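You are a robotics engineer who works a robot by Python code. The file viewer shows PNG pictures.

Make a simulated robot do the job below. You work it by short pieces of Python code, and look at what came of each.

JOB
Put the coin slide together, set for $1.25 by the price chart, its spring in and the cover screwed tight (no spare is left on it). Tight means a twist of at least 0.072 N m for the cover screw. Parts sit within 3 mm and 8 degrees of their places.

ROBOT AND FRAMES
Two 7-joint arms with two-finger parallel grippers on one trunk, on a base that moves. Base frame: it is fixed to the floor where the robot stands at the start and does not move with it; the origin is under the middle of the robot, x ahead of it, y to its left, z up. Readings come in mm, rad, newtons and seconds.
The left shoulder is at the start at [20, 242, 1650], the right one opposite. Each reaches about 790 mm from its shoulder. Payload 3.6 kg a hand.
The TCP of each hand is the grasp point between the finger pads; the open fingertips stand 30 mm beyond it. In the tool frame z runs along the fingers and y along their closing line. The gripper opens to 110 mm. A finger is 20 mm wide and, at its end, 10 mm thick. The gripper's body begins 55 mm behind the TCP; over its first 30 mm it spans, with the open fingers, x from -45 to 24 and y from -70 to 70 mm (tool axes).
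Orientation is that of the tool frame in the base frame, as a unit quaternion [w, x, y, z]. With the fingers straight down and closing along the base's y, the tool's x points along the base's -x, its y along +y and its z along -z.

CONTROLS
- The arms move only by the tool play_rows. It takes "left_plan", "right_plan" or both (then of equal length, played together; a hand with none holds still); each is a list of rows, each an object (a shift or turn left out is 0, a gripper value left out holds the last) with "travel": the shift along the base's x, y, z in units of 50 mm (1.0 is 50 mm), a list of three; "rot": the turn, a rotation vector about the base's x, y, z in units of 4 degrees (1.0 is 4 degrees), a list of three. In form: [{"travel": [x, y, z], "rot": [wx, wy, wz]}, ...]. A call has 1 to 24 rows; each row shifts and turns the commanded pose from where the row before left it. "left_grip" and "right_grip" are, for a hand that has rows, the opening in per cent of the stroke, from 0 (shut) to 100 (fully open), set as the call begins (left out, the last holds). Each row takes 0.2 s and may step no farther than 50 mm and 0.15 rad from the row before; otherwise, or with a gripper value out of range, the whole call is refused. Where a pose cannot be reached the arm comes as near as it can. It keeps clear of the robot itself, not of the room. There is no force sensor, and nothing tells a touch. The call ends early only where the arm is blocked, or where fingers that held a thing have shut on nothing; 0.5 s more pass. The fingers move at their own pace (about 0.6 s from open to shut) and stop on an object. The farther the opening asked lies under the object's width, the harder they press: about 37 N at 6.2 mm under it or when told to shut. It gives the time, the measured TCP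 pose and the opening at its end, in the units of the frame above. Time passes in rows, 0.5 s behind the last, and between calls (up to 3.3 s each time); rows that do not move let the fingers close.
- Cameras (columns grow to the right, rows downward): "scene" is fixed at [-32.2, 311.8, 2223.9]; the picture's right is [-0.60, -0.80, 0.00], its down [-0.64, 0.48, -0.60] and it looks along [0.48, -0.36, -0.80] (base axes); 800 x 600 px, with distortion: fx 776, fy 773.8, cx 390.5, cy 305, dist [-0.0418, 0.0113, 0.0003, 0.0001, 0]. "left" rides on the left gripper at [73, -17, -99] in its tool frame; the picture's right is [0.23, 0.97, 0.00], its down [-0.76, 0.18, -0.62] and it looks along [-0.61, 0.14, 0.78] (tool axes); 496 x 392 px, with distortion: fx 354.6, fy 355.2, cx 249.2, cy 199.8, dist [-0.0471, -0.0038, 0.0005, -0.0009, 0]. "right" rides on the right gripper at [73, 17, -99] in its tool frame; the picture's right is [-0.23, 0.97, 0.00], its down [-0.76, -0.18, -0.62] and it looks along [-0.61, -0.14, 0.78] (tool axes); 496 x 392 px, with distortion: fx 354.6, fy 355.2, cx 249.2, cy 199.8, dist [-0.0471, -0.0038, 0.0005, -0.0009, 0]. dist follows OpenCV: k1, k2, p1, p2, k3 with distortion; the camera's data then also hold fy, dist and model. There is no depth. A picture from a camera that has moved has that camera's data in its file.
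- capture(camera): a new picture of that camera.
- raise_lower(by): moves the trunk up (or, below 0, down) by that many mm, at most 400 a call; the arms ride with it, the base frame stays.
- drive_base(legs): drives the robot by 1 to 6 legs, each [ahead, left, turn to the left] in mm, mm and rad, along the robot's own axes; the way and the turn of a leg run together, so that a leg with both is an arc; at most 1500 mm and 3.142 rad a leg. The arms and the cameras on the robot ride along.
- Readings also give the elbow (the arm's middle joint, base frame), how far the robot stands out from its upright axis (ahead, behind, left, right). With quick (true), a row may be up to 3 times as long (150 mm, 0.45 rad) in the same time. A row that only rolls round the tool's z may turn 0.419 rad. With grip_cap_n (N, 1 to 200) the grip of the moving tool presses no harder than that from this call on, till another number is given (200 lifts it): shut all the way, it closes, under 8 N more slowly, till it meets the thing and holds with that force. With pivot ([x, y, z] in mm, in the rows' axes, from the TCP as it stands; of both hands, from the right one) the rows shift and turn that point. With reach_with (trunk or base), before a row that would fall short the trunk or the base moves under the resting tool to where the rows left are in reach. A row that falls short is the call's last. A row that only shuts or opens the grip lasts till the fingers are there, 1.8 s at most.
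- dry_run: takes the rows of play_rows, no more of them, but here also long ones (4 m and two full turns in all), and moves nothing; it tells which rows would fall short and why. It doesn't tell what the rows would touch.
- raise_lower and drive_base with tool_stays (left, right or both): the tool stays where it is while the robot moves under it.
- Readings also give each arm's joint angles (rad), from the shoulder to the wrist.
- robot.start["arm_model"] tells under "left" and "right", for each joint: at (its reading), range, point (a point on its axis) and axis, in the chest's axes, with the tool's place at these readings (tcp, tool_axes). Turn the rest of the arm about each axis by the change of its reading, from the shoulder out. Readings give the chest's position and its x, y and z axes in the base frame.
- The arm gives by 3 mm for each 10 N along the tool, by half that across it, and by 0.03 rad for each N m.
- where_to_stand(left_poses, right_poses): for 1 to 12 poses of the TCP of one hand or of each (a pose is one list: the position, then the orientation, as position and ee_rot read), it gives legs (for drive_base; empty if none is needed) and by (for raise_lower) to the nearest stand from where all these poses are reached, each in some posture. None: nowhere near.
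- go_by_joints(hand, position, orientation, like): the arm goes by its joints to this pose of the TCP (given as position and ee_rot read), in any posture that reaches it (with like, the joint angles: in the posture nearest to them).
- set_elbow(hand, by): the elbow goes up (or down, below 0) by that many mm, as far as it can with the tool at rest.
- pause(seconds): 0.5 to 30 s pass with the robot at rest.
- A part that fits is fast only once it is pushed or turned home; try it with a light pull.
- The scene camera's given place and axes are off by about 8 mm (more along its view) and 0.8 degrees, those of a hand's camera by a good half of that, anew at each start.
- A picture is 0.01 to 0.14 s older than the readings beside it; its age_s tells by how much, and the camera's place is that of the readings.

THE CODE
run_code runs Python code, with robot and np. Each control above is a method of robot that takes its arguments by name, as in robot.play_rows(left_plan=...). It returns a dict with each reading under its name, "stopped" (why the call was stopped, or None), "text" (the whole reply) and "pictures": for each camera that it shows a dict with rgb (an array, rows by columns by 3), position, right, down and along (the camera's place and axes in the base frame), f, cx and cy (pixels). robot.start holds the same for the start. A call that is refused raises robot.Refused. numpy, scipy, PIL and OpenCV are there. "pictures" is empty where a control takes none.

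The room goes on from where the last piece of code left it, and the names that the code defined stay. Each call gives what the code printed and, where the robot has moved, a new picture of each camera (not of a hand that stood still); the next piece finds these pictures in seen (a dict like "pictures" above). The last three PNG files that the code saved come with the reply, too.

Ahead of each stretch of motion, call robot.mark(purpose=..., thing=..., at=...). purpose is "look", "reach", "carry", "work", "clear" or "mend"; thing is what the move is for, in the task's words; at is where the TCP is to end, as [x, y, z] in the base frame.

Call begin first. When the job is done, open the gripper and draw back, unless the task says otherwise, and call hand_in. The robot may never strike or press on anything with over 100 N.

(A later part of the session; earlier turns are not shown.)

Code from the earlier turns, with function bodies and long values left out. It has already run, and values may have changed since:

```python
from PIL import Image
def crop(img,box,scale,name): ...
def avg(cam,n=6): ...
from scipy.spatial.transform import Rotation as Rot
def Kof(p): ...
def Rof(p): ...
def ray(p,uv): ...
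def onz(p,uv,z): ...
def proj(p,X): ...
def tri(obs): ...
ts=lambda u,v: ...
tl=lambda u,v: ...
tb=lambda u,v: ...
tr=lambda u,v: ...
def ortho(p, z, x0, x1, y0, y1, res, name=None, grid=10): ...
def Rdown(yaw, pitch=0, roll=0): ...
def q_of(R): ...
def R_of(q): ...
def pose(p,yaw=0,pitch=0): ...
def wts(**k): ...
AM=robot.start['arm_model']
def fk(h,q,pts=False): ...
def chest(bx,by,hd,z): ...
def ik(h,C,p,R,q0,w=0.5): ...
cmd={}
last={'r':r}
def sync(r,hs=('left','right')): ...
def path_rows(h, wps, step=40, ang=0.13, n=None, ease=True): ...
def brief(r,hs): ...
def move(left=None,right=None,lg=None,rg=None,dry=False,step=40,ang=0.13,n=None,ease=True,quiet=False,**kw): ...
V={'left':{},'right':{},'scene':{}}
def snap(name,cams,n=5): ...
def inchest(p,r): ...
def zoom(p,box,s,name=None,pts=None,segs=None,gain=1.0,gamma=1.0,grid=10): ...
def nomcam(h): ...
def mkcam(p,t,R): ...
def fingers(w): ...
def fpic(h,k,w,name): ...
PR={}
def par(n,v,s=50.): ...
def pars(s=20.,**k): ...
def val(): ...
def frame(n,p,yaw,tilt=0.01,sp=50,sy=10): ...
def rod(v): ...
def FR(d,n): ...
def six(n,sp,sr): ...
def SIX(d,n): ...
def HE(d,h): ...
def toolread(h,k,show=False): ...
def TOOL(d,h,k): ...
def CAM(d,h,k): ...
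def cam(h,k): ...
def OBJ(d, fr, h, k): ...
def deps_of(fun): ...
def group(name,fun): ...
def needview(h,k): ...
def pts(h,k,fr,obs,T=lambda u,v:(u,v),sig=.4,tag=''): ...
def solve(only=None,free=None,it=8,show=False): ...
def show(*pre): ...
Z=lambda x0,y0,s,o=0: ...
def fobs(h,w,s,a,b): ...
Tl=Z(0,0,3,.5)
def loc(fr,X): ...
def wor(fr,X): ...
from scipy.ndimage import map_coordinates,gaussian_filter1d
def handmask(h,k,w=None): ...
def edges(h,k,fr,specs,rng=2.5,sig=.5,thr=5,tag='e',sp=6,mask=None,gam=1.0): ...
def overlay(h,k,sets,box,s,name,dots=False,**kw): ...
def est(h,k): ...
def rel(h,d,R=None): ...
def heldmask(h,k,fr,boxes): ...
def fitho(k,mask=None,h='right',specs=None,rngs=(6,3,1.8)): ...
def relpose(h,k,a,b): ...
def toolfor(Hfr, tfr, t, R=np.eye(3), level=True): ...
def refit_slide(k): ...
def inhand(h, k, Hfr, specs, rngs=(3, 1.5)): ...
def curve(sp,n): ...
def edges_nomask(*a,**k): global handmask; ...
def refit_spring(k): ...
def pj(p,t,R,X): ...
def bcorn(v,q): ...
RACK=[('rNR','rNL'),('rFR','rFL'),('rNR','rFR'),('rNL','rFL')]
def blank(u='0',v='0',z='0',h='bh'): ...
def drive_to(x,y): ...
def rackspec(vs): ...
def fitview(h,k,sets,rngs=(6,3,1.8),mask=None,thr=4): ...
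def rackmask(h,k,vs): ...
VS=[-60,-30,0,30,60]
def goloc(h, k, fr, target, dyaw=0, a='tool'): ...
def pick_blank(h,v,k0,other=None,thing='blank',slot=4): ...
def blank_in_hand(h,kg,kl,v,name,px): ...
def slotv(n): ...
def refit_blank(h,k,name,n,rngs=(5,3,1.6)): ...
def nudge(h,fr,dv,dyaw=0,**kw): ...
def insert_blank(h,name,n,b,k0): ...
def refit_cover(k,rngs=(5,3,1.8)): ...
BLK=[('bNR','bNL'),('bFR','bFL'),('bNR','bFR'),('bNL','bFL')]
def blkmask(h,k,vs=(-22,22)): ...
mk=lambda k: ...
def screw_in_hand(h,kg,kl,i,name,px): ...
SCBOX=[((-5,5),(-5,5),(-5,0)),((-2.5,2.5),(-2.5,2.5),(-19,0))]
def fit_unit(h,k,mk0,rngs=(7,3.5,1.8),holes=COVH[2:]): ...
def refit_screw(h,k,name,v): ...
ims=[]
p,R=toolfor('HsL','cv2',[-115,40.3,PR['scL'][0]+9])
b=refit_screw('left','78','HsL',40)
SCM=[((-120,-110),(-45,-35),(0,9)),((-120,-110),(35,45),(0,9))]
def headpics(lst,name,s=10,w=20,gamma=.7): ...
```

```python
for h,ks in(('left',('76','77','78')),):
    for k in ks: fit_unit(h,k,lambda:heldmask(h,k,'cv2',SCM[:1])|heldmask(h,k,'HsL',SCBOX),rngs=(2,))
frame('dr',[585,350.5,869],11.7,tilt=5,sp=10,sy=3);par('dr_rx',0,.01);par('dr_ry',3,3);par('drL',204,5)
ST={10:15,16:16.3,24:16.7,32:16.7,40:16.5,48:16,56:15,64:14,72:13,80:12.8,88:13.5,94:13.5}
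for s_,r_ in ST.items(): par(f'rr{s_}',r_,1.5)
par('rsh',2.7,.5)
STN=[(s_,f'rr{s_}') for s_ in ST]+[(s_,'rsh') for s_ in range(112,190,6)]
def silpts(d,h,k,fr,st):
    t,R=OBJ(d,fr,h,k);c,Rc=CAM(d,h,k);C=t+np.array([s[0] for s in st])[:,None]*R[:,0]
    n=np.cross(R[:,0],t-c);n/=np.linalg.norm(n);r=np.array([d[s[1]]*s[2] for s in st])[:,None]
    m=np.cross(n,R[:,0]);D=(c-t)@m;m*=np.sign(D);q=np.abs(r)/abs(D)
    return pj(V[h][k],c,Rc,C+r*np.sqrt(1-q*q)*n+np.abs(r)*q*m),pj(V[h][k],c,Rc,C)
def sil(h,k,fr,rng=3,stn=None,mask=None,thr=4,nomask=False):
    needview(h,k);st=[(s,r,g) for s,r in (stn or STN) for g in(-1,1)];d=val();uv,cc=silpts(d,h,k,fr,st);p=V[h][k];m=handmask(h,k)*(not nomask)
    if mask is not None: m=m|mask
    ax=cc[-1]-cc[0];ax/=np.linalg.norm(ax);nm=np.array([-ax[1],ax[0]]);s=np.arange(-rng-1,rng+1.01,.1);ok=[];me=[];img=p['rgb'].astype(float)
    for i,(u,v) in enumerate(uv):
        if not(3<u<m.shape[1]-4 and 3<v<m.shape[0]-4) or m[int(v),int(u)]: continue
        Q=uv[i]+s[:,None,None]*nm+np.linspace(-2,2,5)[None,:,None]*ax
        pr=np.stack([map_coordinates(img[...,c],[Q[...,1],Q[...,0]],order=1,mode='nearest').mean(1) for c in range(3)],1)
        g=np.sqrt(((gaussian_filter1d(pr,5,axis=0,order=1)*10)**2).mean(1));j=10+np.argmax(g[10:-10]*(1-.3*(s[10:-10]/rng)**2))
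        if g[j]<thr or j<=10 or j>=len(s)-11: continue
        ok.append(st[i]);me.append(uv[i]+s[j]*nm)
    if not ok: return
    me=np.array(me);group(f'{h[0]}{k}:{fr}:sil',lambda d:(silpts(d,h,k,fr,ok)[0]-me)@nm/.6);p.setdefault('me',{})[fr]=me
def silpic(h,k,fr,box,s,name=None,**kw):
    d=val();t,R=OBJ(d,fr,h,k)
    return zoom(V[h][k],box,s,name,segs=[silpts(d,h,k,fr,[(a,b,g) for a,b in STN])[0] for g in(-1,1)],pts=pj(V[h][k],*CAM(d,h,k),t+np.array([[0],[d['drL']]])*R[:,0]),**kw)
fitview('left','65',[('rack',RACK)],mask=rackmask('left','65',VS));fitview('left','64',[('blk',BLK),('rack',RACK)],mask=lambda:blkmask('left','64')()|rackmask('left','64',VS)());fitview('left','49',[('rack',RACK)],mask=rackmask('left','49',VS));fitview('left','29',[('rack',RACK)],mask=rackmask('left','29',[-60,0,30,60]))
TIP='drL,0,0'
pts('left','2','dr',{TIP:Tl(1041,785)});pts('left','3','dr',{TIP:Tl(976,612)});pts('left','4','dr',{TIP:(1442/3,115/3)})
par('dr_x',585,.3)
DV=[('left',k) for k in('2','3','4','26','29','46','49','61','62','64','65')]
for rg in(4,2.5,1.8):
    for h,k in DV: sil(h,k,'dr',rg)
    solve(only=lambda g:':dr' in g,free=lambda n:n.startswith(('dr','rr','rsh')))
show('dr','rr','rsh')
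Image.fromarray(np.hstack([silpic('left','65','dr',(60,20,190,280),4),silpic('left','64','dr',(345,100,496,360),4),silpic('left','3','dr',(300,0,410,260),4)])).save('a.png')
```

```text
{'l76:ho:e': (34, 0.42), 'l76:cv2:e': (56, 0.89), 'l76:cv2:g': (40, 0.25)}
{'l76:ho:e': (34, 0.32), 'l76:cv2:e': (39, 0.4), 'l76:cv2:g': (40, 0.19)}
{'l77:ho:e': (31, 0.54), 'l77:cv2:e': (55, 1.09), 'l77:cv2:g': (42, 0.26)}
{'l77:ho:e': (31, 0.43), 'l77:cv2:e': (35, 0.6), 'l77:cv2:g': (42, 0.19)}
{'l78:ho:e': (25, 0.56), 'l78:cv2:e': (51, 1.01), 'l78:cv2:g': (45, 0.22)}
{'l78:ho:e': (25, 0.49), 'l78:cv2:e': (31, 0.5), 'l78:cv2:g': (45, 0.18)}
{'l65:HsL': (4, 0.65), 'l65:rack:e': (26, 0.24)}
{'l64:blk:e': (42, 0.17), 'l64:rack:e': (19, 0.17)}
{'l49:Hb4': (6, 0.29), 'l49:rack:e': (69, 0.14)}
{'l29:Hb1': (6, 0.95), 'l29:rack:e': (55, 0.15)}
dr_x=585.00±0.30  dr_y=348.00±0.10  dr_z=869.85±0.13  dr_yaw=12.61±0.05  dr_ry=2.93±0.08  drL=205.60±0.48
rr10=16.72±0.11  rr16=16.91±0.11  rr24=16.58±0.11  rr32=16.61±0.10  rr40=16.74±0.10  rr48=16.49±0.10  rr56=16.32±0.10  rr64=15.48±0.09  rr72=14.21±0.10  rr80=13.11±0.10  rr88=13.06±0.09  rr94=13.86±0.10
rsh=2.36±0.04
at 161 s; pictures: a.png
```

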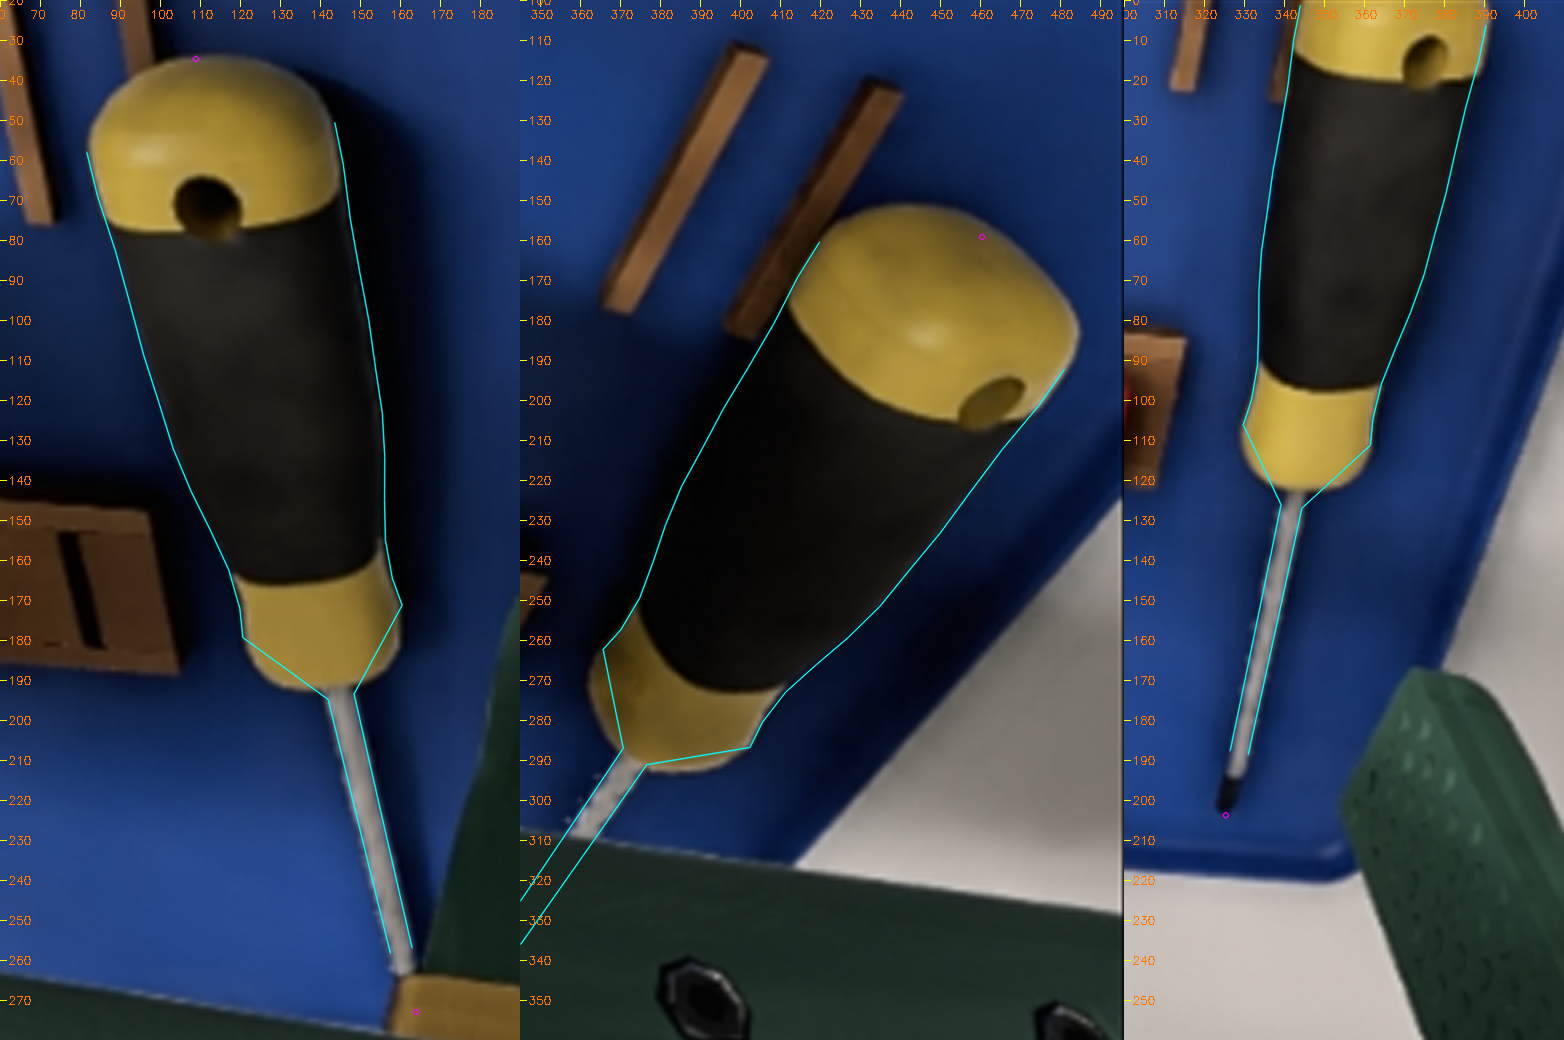

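```python
td,Rd=FR(val(),'dr');ax=Rd[:,0];SN=84
Rg=Rot.from_matrix(np.array([Rd[:,0],-Rd[:,1],-Rd[:,2]]).T);gd=td+SN*ax+21*Rd[:,2];print(gd,Rg.as_matrix())
robot.mark(purpose='reach',thing='screwdriver',at=gd.tolist())
LW=[([662,-400,975],Rdown(-84)),([681,-258,975],Rg)]
move(left=LW,dry=True)
r=move(left=LW,lg=34,ang=.145)
r=drive_to(220,130)
r=move(left=[(gd+[0,0,32],Rg)],step=22);snap('81',['left'])
fitview('left','81',[('rack',RACK),('blk',BLK)],mask=rackmask('left','81',VS),rngs=(7,3.5,1.8))
for rg in(3,1.8): sil('left','81','dr',rg);solve(only=lambda g:':dr' in g or g.startswith('l81'),free=lambda n:n.startswith(('dr','rr','rsh','vl81')))
t,_=relpose('left','81','tool','dr');relpose('left','81','tool','rack');show('dr')
silpic('left','81','dr',(120,0,420,300),4,'a.png');
```

```text
[667.91 366.54 886.53] [[ 0.97  0.22 -0.05]
 [ 0.22 -0.98 -0.01]
 [-0.05 -0.   -1.  ]]
24 every row is in reach
left pos [680.5, -256.5, 974.5] cmd [ 681. -258.  975.] roterr [-0.18  0.4   0.15] w 33.7 q [0.958, 0.747, -0.951, 1.813, 1.974, -2.255, -1.236] elbow [483.4, -54.8, 1119.6]
  !! left joints allow a turn about the tool's z of: [2.094, -4.363]
left pos [668.8, 374.3, 975.1] cmd [668.8 374.3 975.1] roterr [0. 0. 0.] w 33.7 q [0.96, 0.747, -0.953, 1.815, 1.976, -2.257, -1.232] elbow [474.1, 577.6, 1117.5]
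right pos [617.4, -158.1, 987.3] cmd [ 617.4 -158.1  987.3] roterr [0. 0. 0.] w 59.7 q [1.595, 1.121, -1.794, 2.061, 1.887, -1.6, 1.447] elbow [432.1, -371.2, 1247.0]
[222.7, 137.7, -0.004]
left pos [667.8, 365.0, 918.7] cmd [667.91 366.54 918.53] roterr [-0.   -0.16  0.02] w 33.7 q [0.827, 0.688, -0.929, 1.749, 1.758, -2.138, -1.358] elbow [463.9, 561.9, 1089.5]
  !! left joints allow a turn about the tool's z of: [1.745, -4.363]
{'l81:rack:e': (47, 0.32), 'l81:blk:e': (27, 0.23)}
tool in dr [82.85 -0.65 53.47] yaw,pitch,roll [179.88   0.19  -0.08]
tool in rack [ -9.6  103.56  58.65] yaw,pitch,roll [-175.98   -2.77   -0.07]
dr_x=584.55±0.29  dr_y=347.94±0.10  dr_z=869.83±0.12  dr_yaw=12.62±0.04  dr_ry=2.96±0.07  drL=206.22±0.47
at 171 s; pictures: scene, right, left, a.png
```

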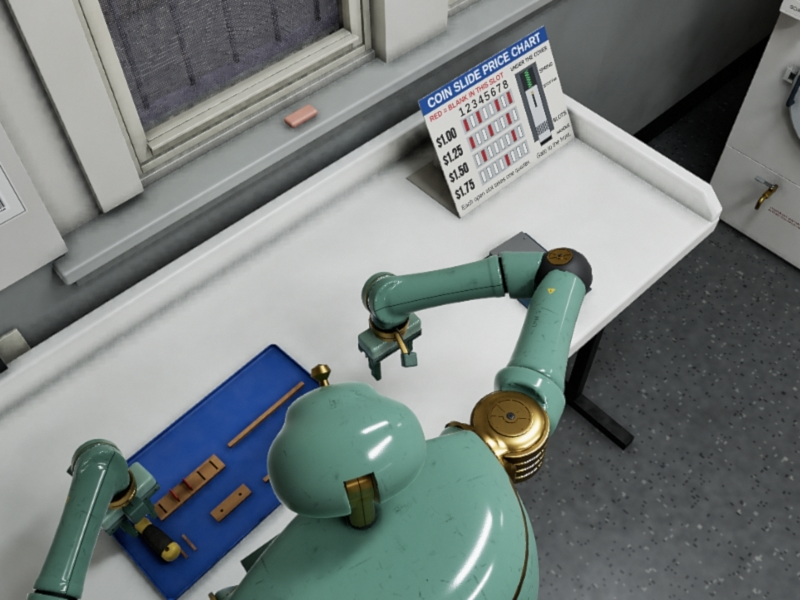

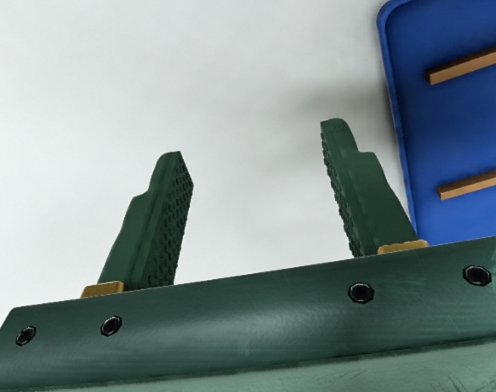

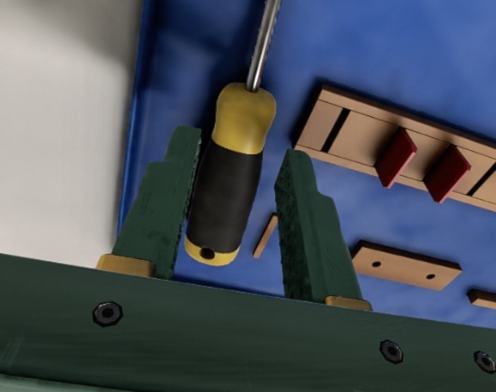

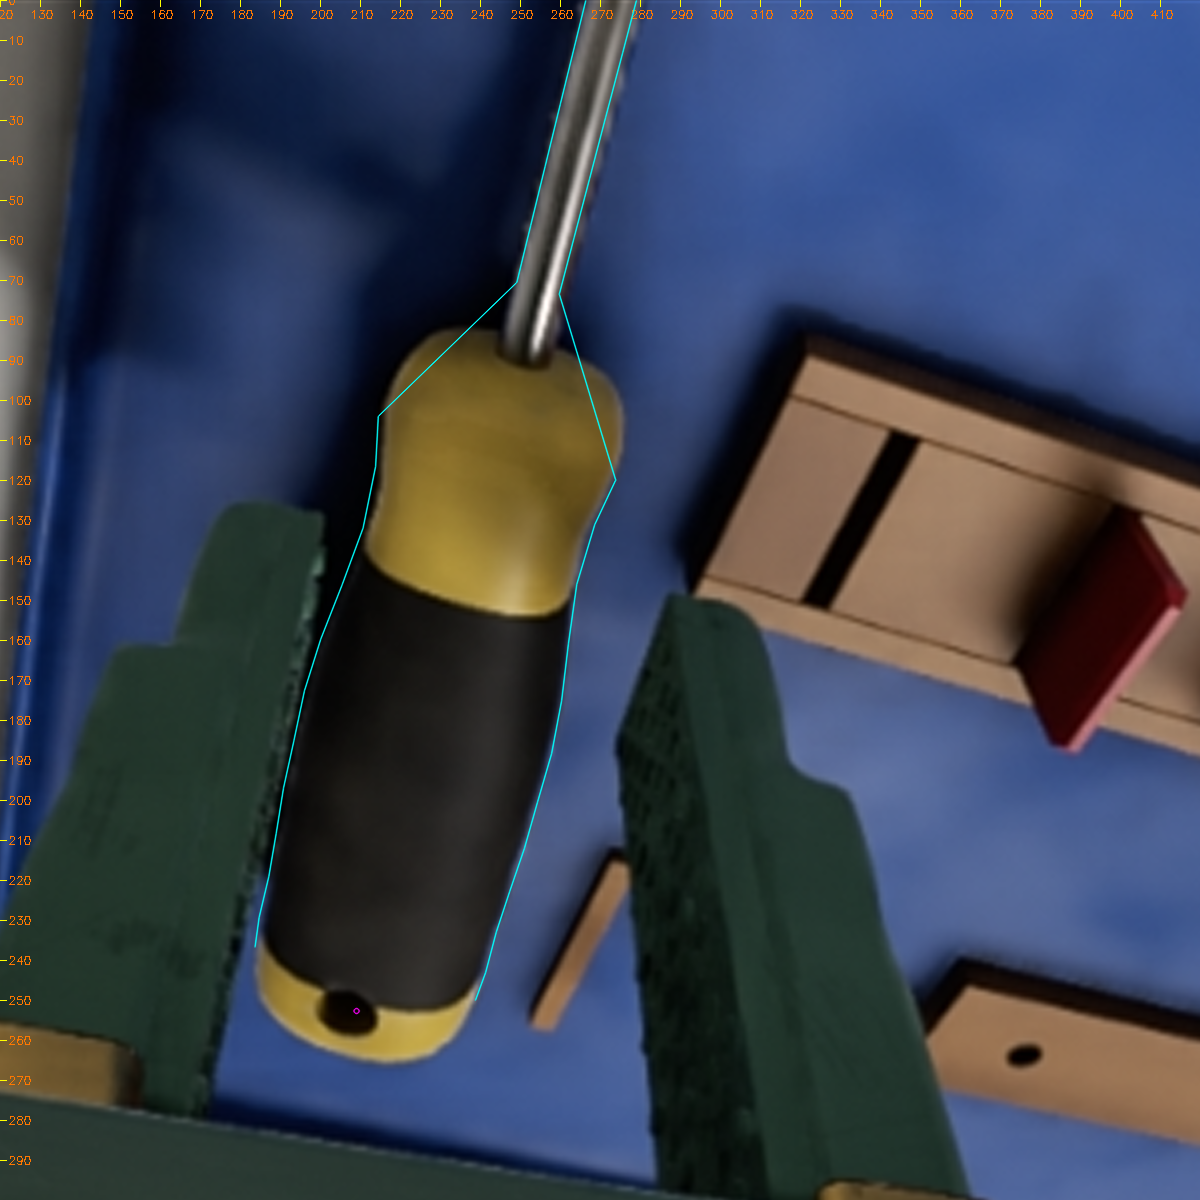

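```python
r=move(left=[goloc('left','81','dr',[84.5,.2,22.5])],step=10);snap('82',['left'])
fitview('left','82',[('rack',RACK),('blk',BLK)],mask=rackmask('left','82',VS),rngs=(7,3.5,1.8));t,_=relpose('left','82','tool','dr');PICK=relpose('left','82','tool','rack')
assert abs(t[1])<1.3 and t[2]<24
r=move(left=rel('left',[0,0,0]),lg=0,grip_cap_n=200);snap('83',['left'])
robot.mark(purpose='carry',thing='screwdriver',at=[630,170,1030])
r=move(left=rel('left',[0,0,70]),step=20);snap('84',['left','scene'])
Image.fromarray(np.hstack([zoom(V['left'][k],(160,0,320,300),3.3,gamma=.7,grid=20) for k in('82','83','84')])).save('a.png')
frame('Hd1',[84.5,0,-22.5],180,tilt=3,sp=3,sy=3);par('Hd1_rx',0,.01);par('Hd1_x',t[0],.3);par('Hd1_z',-t[2],.5)
for rg in(4,2.5,1.8): sil('left','84','Hd1',rg);solve(only=lambda g:':Hd1' in g,free=lambda n:n.startswith('Hd1'))
show('Hd1')
```

```text
tool in dr [82.85 -0.65 53.47] yaw,pitch,roll [179.88   0.19  -0.08]
left pos [668.4, 366.5, 887.1] cmd [667.77 367.38 887.52] roterr [-0.12 -0.18  0.03] w 33.7 q [0.77, 0.658, -0.918, 1.686, 1.648, -2.058, -1.45] elbow [453.2, 554.2, 1070.2]
  !! left joints allow a turn about the tool's z of: [1.571, -4.363]
{'l82:rack:e': (28, 0.4), 'l82:blk:e': (16, 0.8)}
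tool in dr [85.26  0.85 22.19] yaw,pitch,roll [-179.94    0.23    0.12]
tool in rack [ -8.92 105.11  27.29] yaw,pitch,roll [-175.8    -2.73    0.12]
left pos [668.5, 366.7, 887.3] cmd [667.77 367.38 887.52] roterr [-0.12 -0.18  0.03] w 26.5 q [0.77, 0.658, -0.918, 1.686, 1.649, -2.058, -1.45] elbow [453.2, 554.2, 1070.2]
  !! left joints allow a turn about the tool's z of: [1.571, -4.363]
left pos [667.2, 367.0, 956.7] cmd [667.77 367.38 957.52] roterr [-0.12 -0.18  0.03] w 26.5 q [0.913, 0.721, -0.942, 1.805, 1.899, -2.225, -1.257] elbow [472.4, 569.2, 1107.0]
  !! left joints allow a turn about the tool's z of: [1.92, -4.363]
Hd1_x=85.26±0.30  Hd1_y=0.14±0.24  Hd1_z=-22.19±0.50  Hd1_yaw=180.05±0.16  Hd1_ry=2.36±1.44
at 174 s; pictures: scene, left, a.png
```

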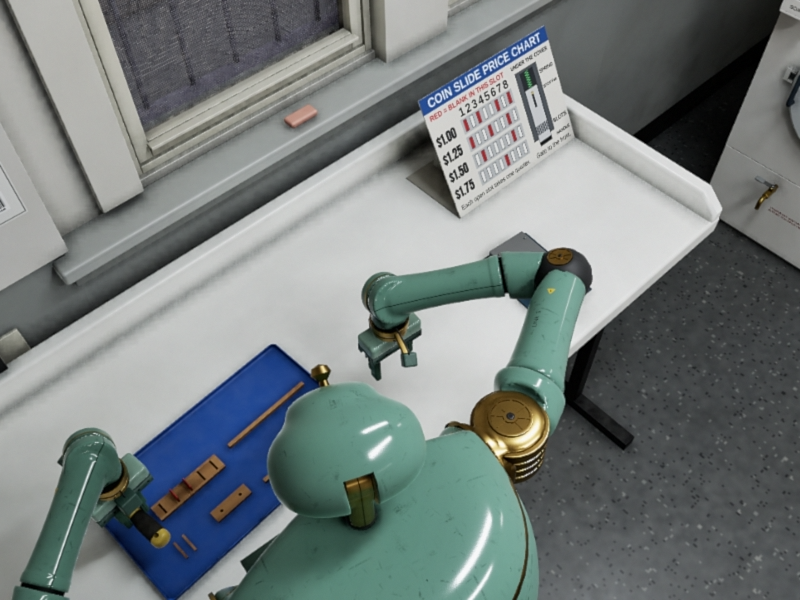

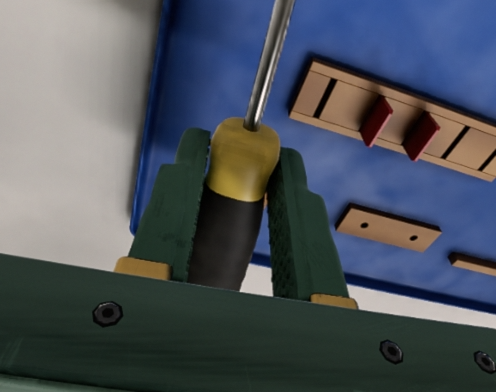

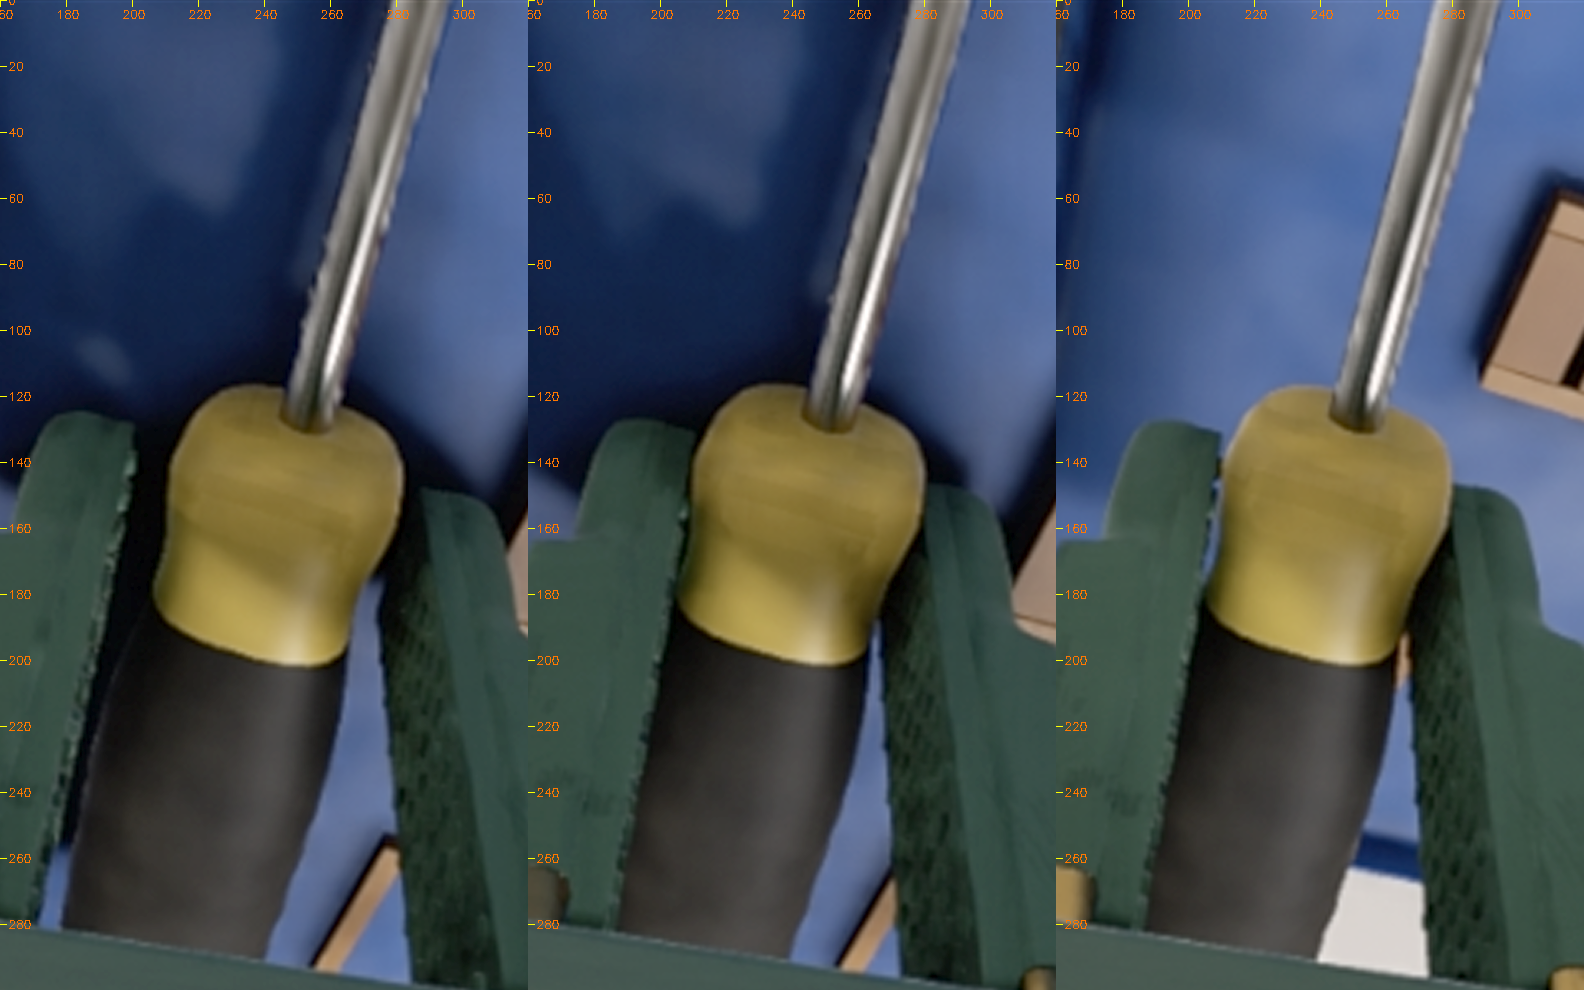

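```python
print(STN, TIP)
Image.fromarray(robot.capture(camera='scene')['pictures']['scene']['rgb']).save('s.png')
Image.fromarray(V['left']['84']['rgb']).resize((992,784)).save('l.png')
```

```text
[(10, 'rr10'), (16, 'rr16'), (24, 'rr24'), (32, 'rr32'), (40, 'rr40'), (48, 'rr48'), (56, 'rr56'), (64, 'rr64'), (72, 'rr72'), (80, 'rr80'), (88, 'rr88'), (94, 'rr94'), (112, 'rsh'), (118, 'rsh'), (124, 'rsh'), (130, 'rsh'), (136, 'rsh'), (142, 'rsh'), (148, 'rsh'), (154, 'rsh'), (160, 'rsh'), (166, 'rsh'), (172, 'rsh'), (178, 'rsh'), (184, 'rsh')] drL,0,0
at 174 s; pictures: s.png, l.png
```

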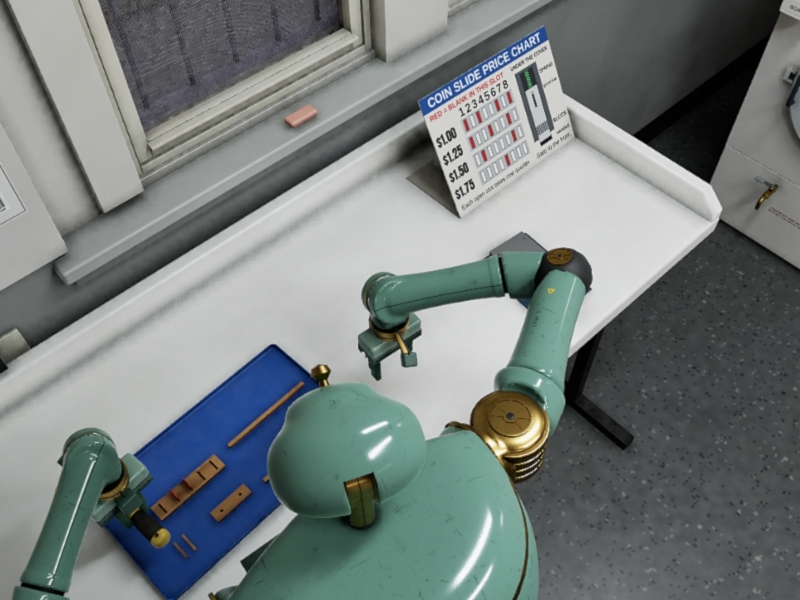

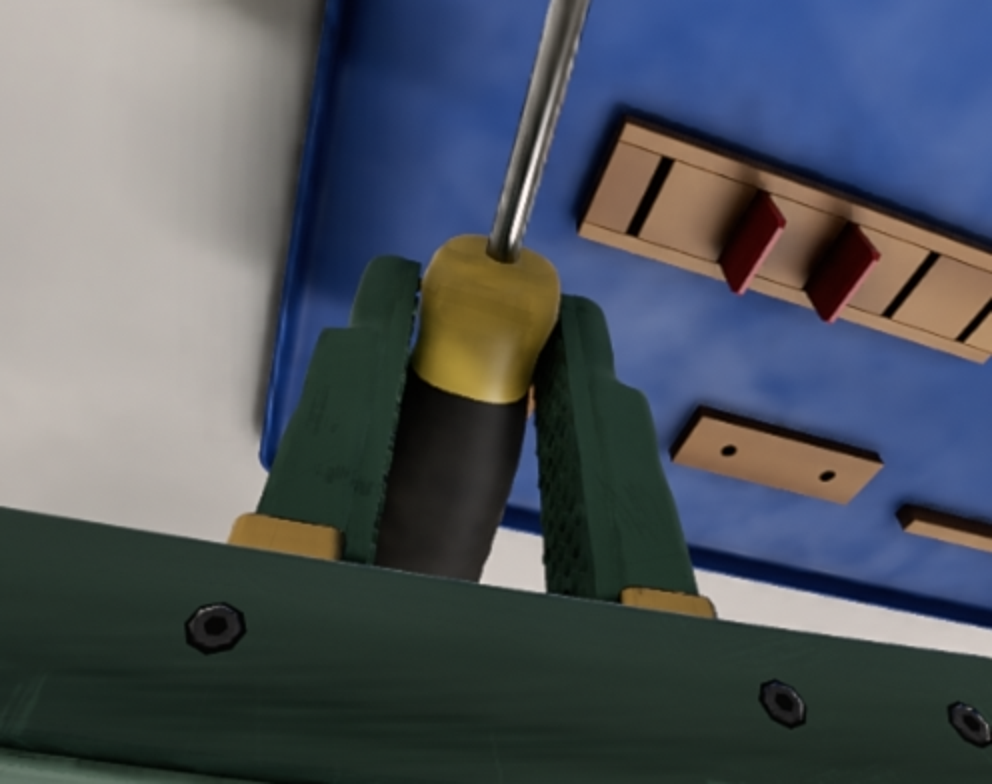

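```python
show('Hd1');show('dr');show('rr');show('rsh');show('he')
for h in ('left','right'):
    print(h,[j['range'] for j in AM[h]['joints']] if 'joints' in AM[h] else AM[h])
    print(HE(val(),h))
print([n for n in PR if not n.startswith('v')])
```

```text
Hd1_x=85.26±0.30  Hd1_y=0.14±0.24  Hd1_z=-22.19±0.50  Hd1_yaw=180.05±0.16  Hd1_ry=2.36±1.44
dr_x=584.55±0.29  dr_y=347.94±0.10  dr_z=869.83±0.12  dr_yaw=12.62±0.04  dr_ry=2.96±0.07  drL=206.22±0.47
rr10=16.69±0.10  rr16=16.85±0.10  rr24=16.53±0.11  rr32=16.58±0.10  rr40=16.69±0.10  rr48=16.46±0.09  rr56=16.28±0.09  rr64=15.45±0.09  rr72=14.15±0.09  rr80=13.01±0.09  rr88=12.97±0.09  rr94=13.76±0.09
rsh=2.31±0.03
heleft_x=3.31±0.18  heleft_rx=0.02±0.04  heleft_y=2.15±0.15  heleft_ry=0.49±0.04  heleft_z=2.77±0.37  heleft_rz=-0.74±0.05  heright_x=7.72±0.19  heright_rx=0.16±0.04  heright_y=0.46±0.16  heright_ry=-0.10±0.04  heright_z=-5.08±0.37  heright_rz=-0.09±0.05  hescene_x=3.64±5.51  hescene_rx=1.19±0.16  hescene_y=-7.09±4.49  hescene_ry=-0.51±0.23  hescene_z=-10.16±4.27  hescene_rz=-0.64±0.09
left {'at': [0.06213, -0.06562, -0.37874, 1.47847, 0.5716, -1.8977, 0.99205], 'range': [[-1.15192, 2.96706], [-0.40143, 2.56563], [-2.56563, 2.56563], [0.03491, 2.51327], [-2.86234, 2.86234], [-2.86234, 2.86234], [-3.00197, 3.00197]], 'point': [[19.6, 173.7, 0.3], [19.6, 241.8, 0.2], [25.4, 235.6, -93.0], [66.0, 210.5, -308.1], [150.8, 175.2, -338.1], [332.5, 102.1, -340.1], [332.4, 102.1, -395.1]], 'axis': [[0.0, -1.0, 0.0], [0.9981, 0.0, 0.0623], [-0.0622, 0.0656, 0.9959], [-0.3728, -0.9271, 0.0378], [-0.9276, 0.3734, 0.0101], [-0.7245, -0.4737, 0.5007], [0.0007, -0.0001, 1.0]], 'slides': [False, False, False, False, False, False, False], 'tcp': [332.3, 102.1, -530.1], 'tool_axes': [[-1.0, -0.0001, 0.0008], [0.0, 1.0, 0.0001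], [-0.0007, 0.0001, -1.0]]}
(array([ 76.31, -14.85, -96.23]), array([[ 0.24, -0.76, -0.6 ],
       [ 0.97,  0.19,  0.15],
       [-0.  , -0.62,  0.79]]))
right {'at': [0.07906, -0.02077, -0.1131, 1.50866, 0.61854, -1.93889, 0.74403], 'range': [[-1.15192, 2.96706], [-0.40143, 2.56563], [-2.56563, 2.56563], [0.03491, 2.51327], [-2.86234, 2.86234], [-2.86234, 2.86234], [-3.00197, 3.00197]], 'point': [[19.6, -173.6, 0.3], [19.6, -241.7, 0.3], [27.0, -239.7, -93.0], [73.2, -231.9, -308.3], [165.2, -221.0, -335.7], [359.8, -198.7, -332.0], [359.7, -198.7, -387.0]], 'axis': [[0.0, -1.0, 0.0], [-0.9969, 0.0, -0.0792], [0.0792, 0.0207, -0.9966], [0.1141, -0.9934, -0.0115], [0.9933, 0.1139, 0.0189], [0.5861, -0.6371, -0.5007], [-0.0008, 0.0001, -1.0]], 'slides': [False, False, False, False, False, False, False], 'tcp': [359.6, -198.7, -522.0], 'tool_axes': [[-1.0, -0.0001, 0.0008], [-0.0001, 1.0, 0.0001], [-0.0008, 0.0001, -1.0]]}
(array([  80.72,   17.46, -104.08]), array([[-0.23, -0.76, -0.61],
       [ 0.97, -0.17, -0.14],
       [ 0.  , -0.63,  0.78]]))
['heleft_x', 'heleft_rx', 'heleft_y', 'heleft_ry', 'heleft_z', 'heleft_rz', 'heright_x', 'heright_rx', 'heright_y', 'heright_ry', 'heright_z', 'heright_rz', 'hescene_x', 'hescene_rx', 'hescene_y', 'hescene_ry', 'hescene_z', 'hescene_rz', 'cov_x', 'cov_y', 'cov_z', 'cov_yaw', 'cov_rx', 'cov_ry', 'sl_x', 'sl_y', 'sl_z', 'sl_yaw', 'sl_rx', 'sl_ry', 'rack_x', 'rack_y', 'rack_z', 'rack_yaw', 'rack_rx', 'rack_ry', 'blk_x', 'blk_y', 'blk_z', 'blk_yaw', 'blk_rx', 'blk_ry', 'cW', 'cL', 'chv', 'chr', 'chf', 'gW', 'gL', 'gH', 'sW', 's1', 's2', 's3', 's4', 's5', 's6', 'sH', 'sT', 'spw', 'rkL', 'rkW', 'bkL', 'bkW', 'fz', 'fx', 'fy', 'sp', 'sw', 'chR', 'chF', 'Hsl_x', 'Hsl_y', 'Hsl_z', 'Hsl_yaw', 'Hsl_rx', 'Hsl_ry', 'ho_x', 'ho_y', 'ho_z',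 'ho_yaw', 'ho_rx', 'ho_ry', 'hW', 'hI', 'hL', 'hD', 'hB', 'hhr', 'hRW', 'pinu', 'pinz', 'pinr', 'mW', 'mD', 'mB', 'mT', 'mB2', 'mV', 'Htmp_x', 'Htmp_y', 'Htmp_z', 'Htmp_yaw', 'Htmp_rx', 'Htmp_ry', 'sl2_x', 'sl2_y', 'sl2_z', 'sl2_yaw', 'sl2_rx', 'sl2_ry', 'spr_x', 'spr_y', 'spr_z', 'spr_yaw', 'spr_rx', 'spr_ry', 'Hsp_x', 'Hsp_y', 'Hsp_z', 'Hsp_yaw', 'Hsp_rx', 'Hsp_ry', 'spL', 'spR', 'bw', 'bt', 'bz', 'bc', 'bh', 'rs', 'Hb1_x', 'Hb1_y', 'Hb1_z', 'Hb1_yaw', 'Hb1_rx', 'Hb1_ry', 'Hb7_x', 'Hb7_y', 'Hb7_z', 'Hb7_yaw', 'Hb7_rx', 'Hb7_ry', 'Hb4_x', 'Hb4_y', 'Hb4_z', 'Hb4_yaw', 'Hb4_rx', 'Hb4_ry', 'Hcv_x', 'Hcv_y', 'Hcv_z', 'Hcv_yaw', 'Hcv_rx', 'Hcv_ry', 'cT', 'cv2_x', 'cv2_y', 'cv2_z', 'cv2_yaw', 'cv2_rx', 'cv2_ry', 'a1', 'b1', 'a2', 'b2', 'scz', 'scL', 'HsL_x', 'HsL_y', 'HsL_z', 'HsL_yaw', 'HsL_rx', 'HsL_ry', 'HsR_x', 'HsR_y', 'HsR_z', 'HsR_yaw', 'HsR_rx', 'HsR_ry', 'dr_x', 'dr_y', 'dr_z', 'dr_yaw', 'dr_rx', 'dr_ry', 'drL', 'rr10', 'rr16', 'rr24', 'rr32', 'rr40', 'rr48', 'rr56', 'rr64', 'rr72', 'rr80', 'rr88', 'rr94', 'rsh', 'Hd1_x', 'Hd1_y', 'Hd1_z', 'Hd1_yaw', 'Hd1_rx', 'Hd1_ry']
at 174 s; pictures: none, as the robot has not moved
```

```python
robot.mark(purpose='carry',thing='screwdriver',at=[630,-430,1030])
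r=drive_to(235,-490)
print(r['chest position'])
RL=Rdown(-90,-90)
if RL.as_matrix()[2,0]>0: RL=Rdown(-90,90)
print(RL.as_matrix(), Rdown(-90,40).as_matrix())
snap('85',['scene','left'],n=3)
```

```text
left pos [678.0, -262.2, 956.2] cmd [ 678.  -262.2  956.2] roterr [0. 0. 0.] w 26.5 q [0.913, 0.723, -0.942, 1.806, 1.899, -2.225, -1.255] elbow [485.9, -60.0, 1108.1]
right pos [627.5, -788.5, 986.9] cmd [ 627.5 -788.5  986.9] roterr [0. 0. 0.] w 59.7 q [1.595, 1.121, -1.794, 2.061, 1.887, -1.6, 1.447] elbow [443.6, -1002.5, 1248.7]
[232.0, -493.9, -0.001]
[266.6, -489.0, 1265.6]
[[ 0.  1.  0.]
 [ 0.  0. -1.]
 [-1.  0. -0.]] [[-0.    1.   -0.  ]
 [ 0.77  0.    0.64]
 [ 0.64 -0.   -0.77]]
at 179 s; pictures: scene, right, left
```

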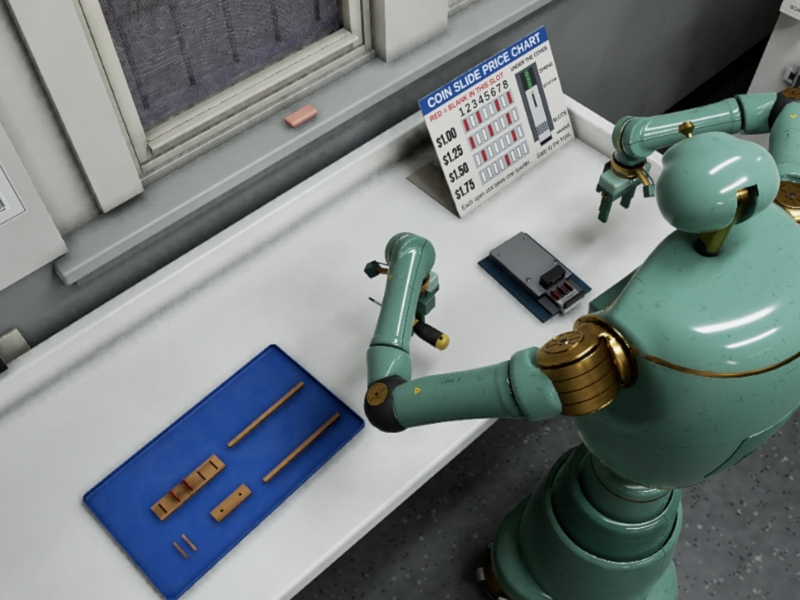

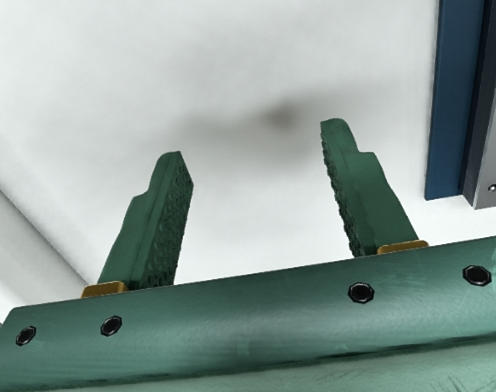

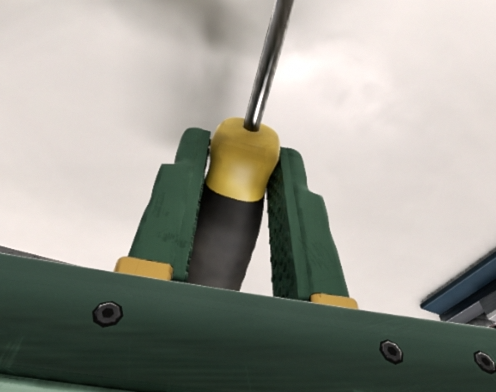

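```python
r=last['r'];cp=np.array(r['chest position']);cR=np.array(r['chest axes']).T
def track(h,wps,dz=0,verbose=True):
    q=np.array(last['r'][h+'_joint angles']);old=cmd[h];cmd[h]=(old[0]+[0,0,dz],old[1]);cp=np.array(last['r']['chest position']);cR=np.array(last['r']['chest axes']).T
    for w in wps:
        rows,out=path_rows(h,[w],40,.2);em=0
        for p,R in out[1:]:
            q,e,el=ik(h,(cp+[0,0,dz],cR),p,R,q);em=max(em,e)
        cmd[h]=out[-1];print(h,dz,out[-1][0],'q',q,'err',round(em,1),'elbow',el)
    cmd[h]=old
for dz in (0,80,150):
    track('left',[((660,-340,1010+dz/4),Rdown(-115,-25)),((640,-440,1030),RL),((642,-500,940),Rdown(-90,-40)),((642,-580,940),Rdown(-90,-40))],dz)
    track('right',[((640,-462,1160),Rdown(0)),((640,-462,1082),Rdown(0)),((642,-554,1062),Rdown(0)),((642,-634,1062),Rdown(0))],dz)
```

```text
left 0 [ 660. -340. 1010.] q [ 1.05  0.73 -1.02  1.82  2.16 -1.9  -0.44] err 0.0 elbow [ 500.32  -57.42 1134.79]
left 0 [ 640. -440. 1030.] q [ 0.36  0.51 -0.52  1.78  2.37 -1.19 -1.03] err 0.0 elbow [ 388.84 -109.02 1001.8 ]
left 0 [ 642. -500.  940.] q [ 0.66  0.36 -0.87  1.8   1.53 -1.54 -0.16] err 0.0 elbow [ 464.86 -158.04 1021.83]
left 0 [ 642. -580.  940.] q [ 0.81  0.21 -1.08  1.65  1.44 -1.39 -0.07] err 0.0 elbow [ 502.44 -208.5  1039.65]
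right 0 [ 640. -462. 1160.] q [ 1.86  0.14 -1.53  1.64  2.43 -1.99  2.16] err 0.0 elbow [ 591.85 -746.48 1327.53]
right 0 [ 640. -462. 1082.] q [ 1.66  0.15 -1.55  1.68  2.21 -1.94  2.16] err 0.0 elbow [ 598.18 -748.31 1266.63]
right 0 [ 642. -554. 1062.] q [ 1.6   0.43 -1.54  1.89  2.15 -1.94  2.09] err 0.0 elbow [ 579.78 -836.6  1247.59]
right 0 [ 642. -634. 1062.] q [ 1.56  0.68 -1.49  2.02  2.16 -1.98  1.98] err 0.0 elbow [ 543.97 -906.06 1240.63]
left 80 [ 660. -340. 1030.] q [ 0.87  0.68 -0.94  1.74  2.   -1.88 -0.55] err 0.0 elbow [ 482.8   -71.36 1173.83]
left 80 [ 640. -440. 1030.] q [ 0.3   0.4  -0.49  1.54  2.41 -1.34 -1.22] err 0.0 elbow [ 374.68 -139.31 1063.13]
left 80 [ 642. -500.  940.] q [ 0.48  0.26 -0.77  1.61  1.4  -1.47 -0.43] err 0.0 elbow [ 425.15 -186.91 1069.21]
left 80 [ 642. -580.  940.] q [ 0.66  0.15 -1.04  1.46  1.33 -1.26 -0.33] err 0.0 elbow [ 468.64 -226.14 1089.43]
right 80 [ 640. -462. 1160.] q [ 1.69  0.15 -1.59  1.68  2.21 -1.88  2.13] err 0.0 elbow [ 598.   -748.29 1355.3 ]
right 80 [ 640. -462. 1082.] q [ 1.48  0.14 -1.6   1.65  1.98 -1.86  2.1 ] err 0.0 elbow [ 593.11 -747.13 1287.9 ]
right 80 [ 642. -554. 1062.] q [ 1.41  0.43 -1.57  1.85  1.91 -1.85  2.01] err 0.0 elbow [ 571.9  -834.14 1271.02]
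right 80 [ 642. -634. 1062.] q [ 1.4   0.67 -1.56  1.97  1.9  -1.83  1.88] err 0.0 elbow [ 538.22 -903.02 1276.82]
left 150 [ 660.  -340.  1047.5] q [ 0.79  0.64 -0.95  1.64  1.88 -1.78 -0.69] err 0.0 elbow [ 472.    -81.54 1222.82]
left 150 [ 640. -440. 1030.] q [ 0.3   0.29 -0.46  1.25  2.45 -1.48 -1.39] err 0.0 elbow [ 378.05 -170.74 1124.02]
left 150 [ 642. -500.  940.] q [ 0.41  0.17 -0.71  1.37  1.32 -1.34 -0.7 ] err 0.0 elbow [ 407.7  -213.07 1126.77]
left 150 [ 642. -580.  940.] q [ 0.55  0.05 -0.93  1.21  1.26 -1.16 -0.62] err 0.0 elbow [ 442.47 -255.97 1141.98]
right 150 [ 640. -462. 1160.] q [ 1.51  0.14 -1.61  1.65  2.01 -1.85  2.1 ] err 0.0 elbow [ 594.66 -747.31 1367.17]
right 150 [ 640. -462. 1082.] q [ 1.33  0.13 -1.64  1.56  1.79 -1.76  2.01] err 0.0 elbow [ 581.46 -742.49 1312.61]
right 150 [ 642. -554. 1062.] q [ 1.31  0.4  -1.67  1.75  1.72 -1.68  1.9 ] err 0.0 elbow [ 564.7  -826.81 1309.89]
right 150 [ 642. -634. 1062.] q [ 1.32  0.64 -1.68  1.87  1.7  -1.62  1.77] err 0.0 elbow [ 536.52 -894.08 1322.62]
at 179 s; pictures: none, as the robot has not moved
```

```python
r=robot.raise_lower(by=80);sync(r);brief(r,['left','right']);print(r['chest position'],r['chest axes'])
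HL=np.array([640.,-440,1030]);HR=HL+[0,-22.2,52]
LWp=[((665,-330,1036),Rdown(-115,-30)),(HL,RL)]
move(left=LWp,right=[((635,-620,1160),Rdown(0)),(HR+[0,0,80],Rdown(0))],dry=True)
move(left=LWp,right=[((635,-620,1160),Rdown(0)),(HR+[0,0,80],Rdown(0)),(HR,None)],dry=True)
```

```text
left pos [677.9, -262.7, 1037.1] cmd [ 677.9 -262.7 1037.1] roterr [0. 0. 0.] w 26.5 q [1.086, 0.768, -1.229, 1.735, 1.887, -1.965, -1.374] elbow [489.4, -50.4, 1232.4]
right pos [628.0, -789.3, 1065.8] cmd [ 628.  -789.3 1065.8] roterr [0. 0. 0.] w 59.7 q [1.347, 1.093, -1.545, 1.995, 1.899, -1.723, 1.449] elbow [431.4, -995.7, 1300.5]
[250.6, -488.9, 1346.5] [[0.9991, -0.0036, -0.0434], [0.0036, 1.0, 0.0], [0.0434, -0.0002, 0.9991]]
18 every row is in reach
18 every row is in reach
at 180 s; pictures: scene, right, left
```

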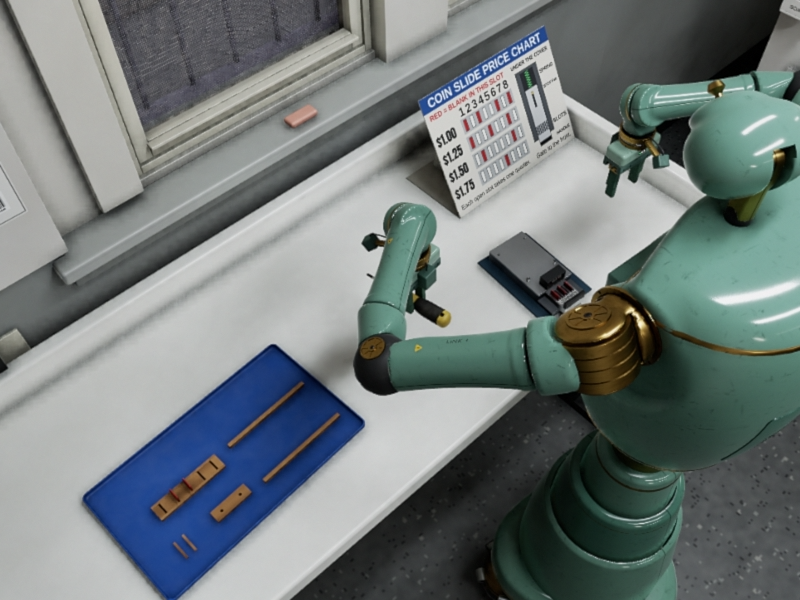

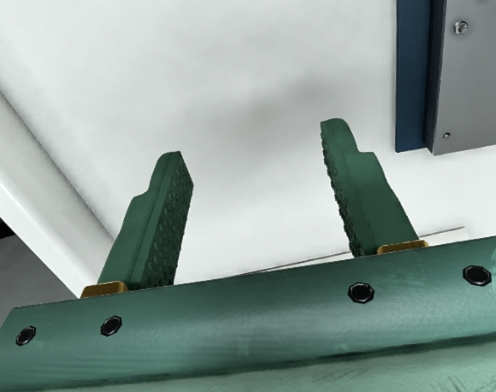

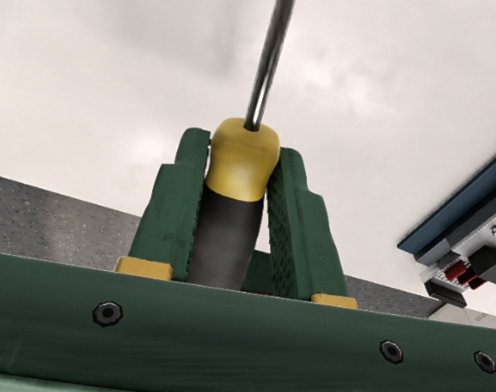

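```python
robot.mark(purpose='carry',thing='screwdriver (upright, to the right hand)',at=[float(x) for x in HL])
r=move(left=LWp,right=[((635,-620,1160),Rdown(0)),(HR+[0,0,80],Rdown(0))],n=20)
snap('86',['scene','left','right'])
Image.fromarray(np.hstack([V[h]['86']['rgb'] for h in('left','right')])).resize((1984,784),Image.BICUBIC).save('a.png')
```

```text
left pos [640.6, -440.7, 1029.7] cmd [ 640. -440. 1030.] roterr [ 0.06 -0.06  0.17] w 26.5 q [0.41, 0.511, -0.738, 1.466, 2.597, -1.175, -1.401] elbow [393.0, -115.5, 1091.3]
right pos [640.6, -462.4, 1161.5] cmd [ 640.  -462.2 1162. ] roterr [-0.46  0.11 -0.34] w 59.7 q [1.676, 0.133, -1.62, 1.604, 2.22, -1.859, 2.059] elbow [584.0, -745.8, 1361.8]
  !! left joints allow a turn about the tool's z of: [2.094, -4.538]
  !! right joints allow a turn about the tool's z of: [1.745, -5.585]
at 185 s; pictures: scene, right, left, a.png
```

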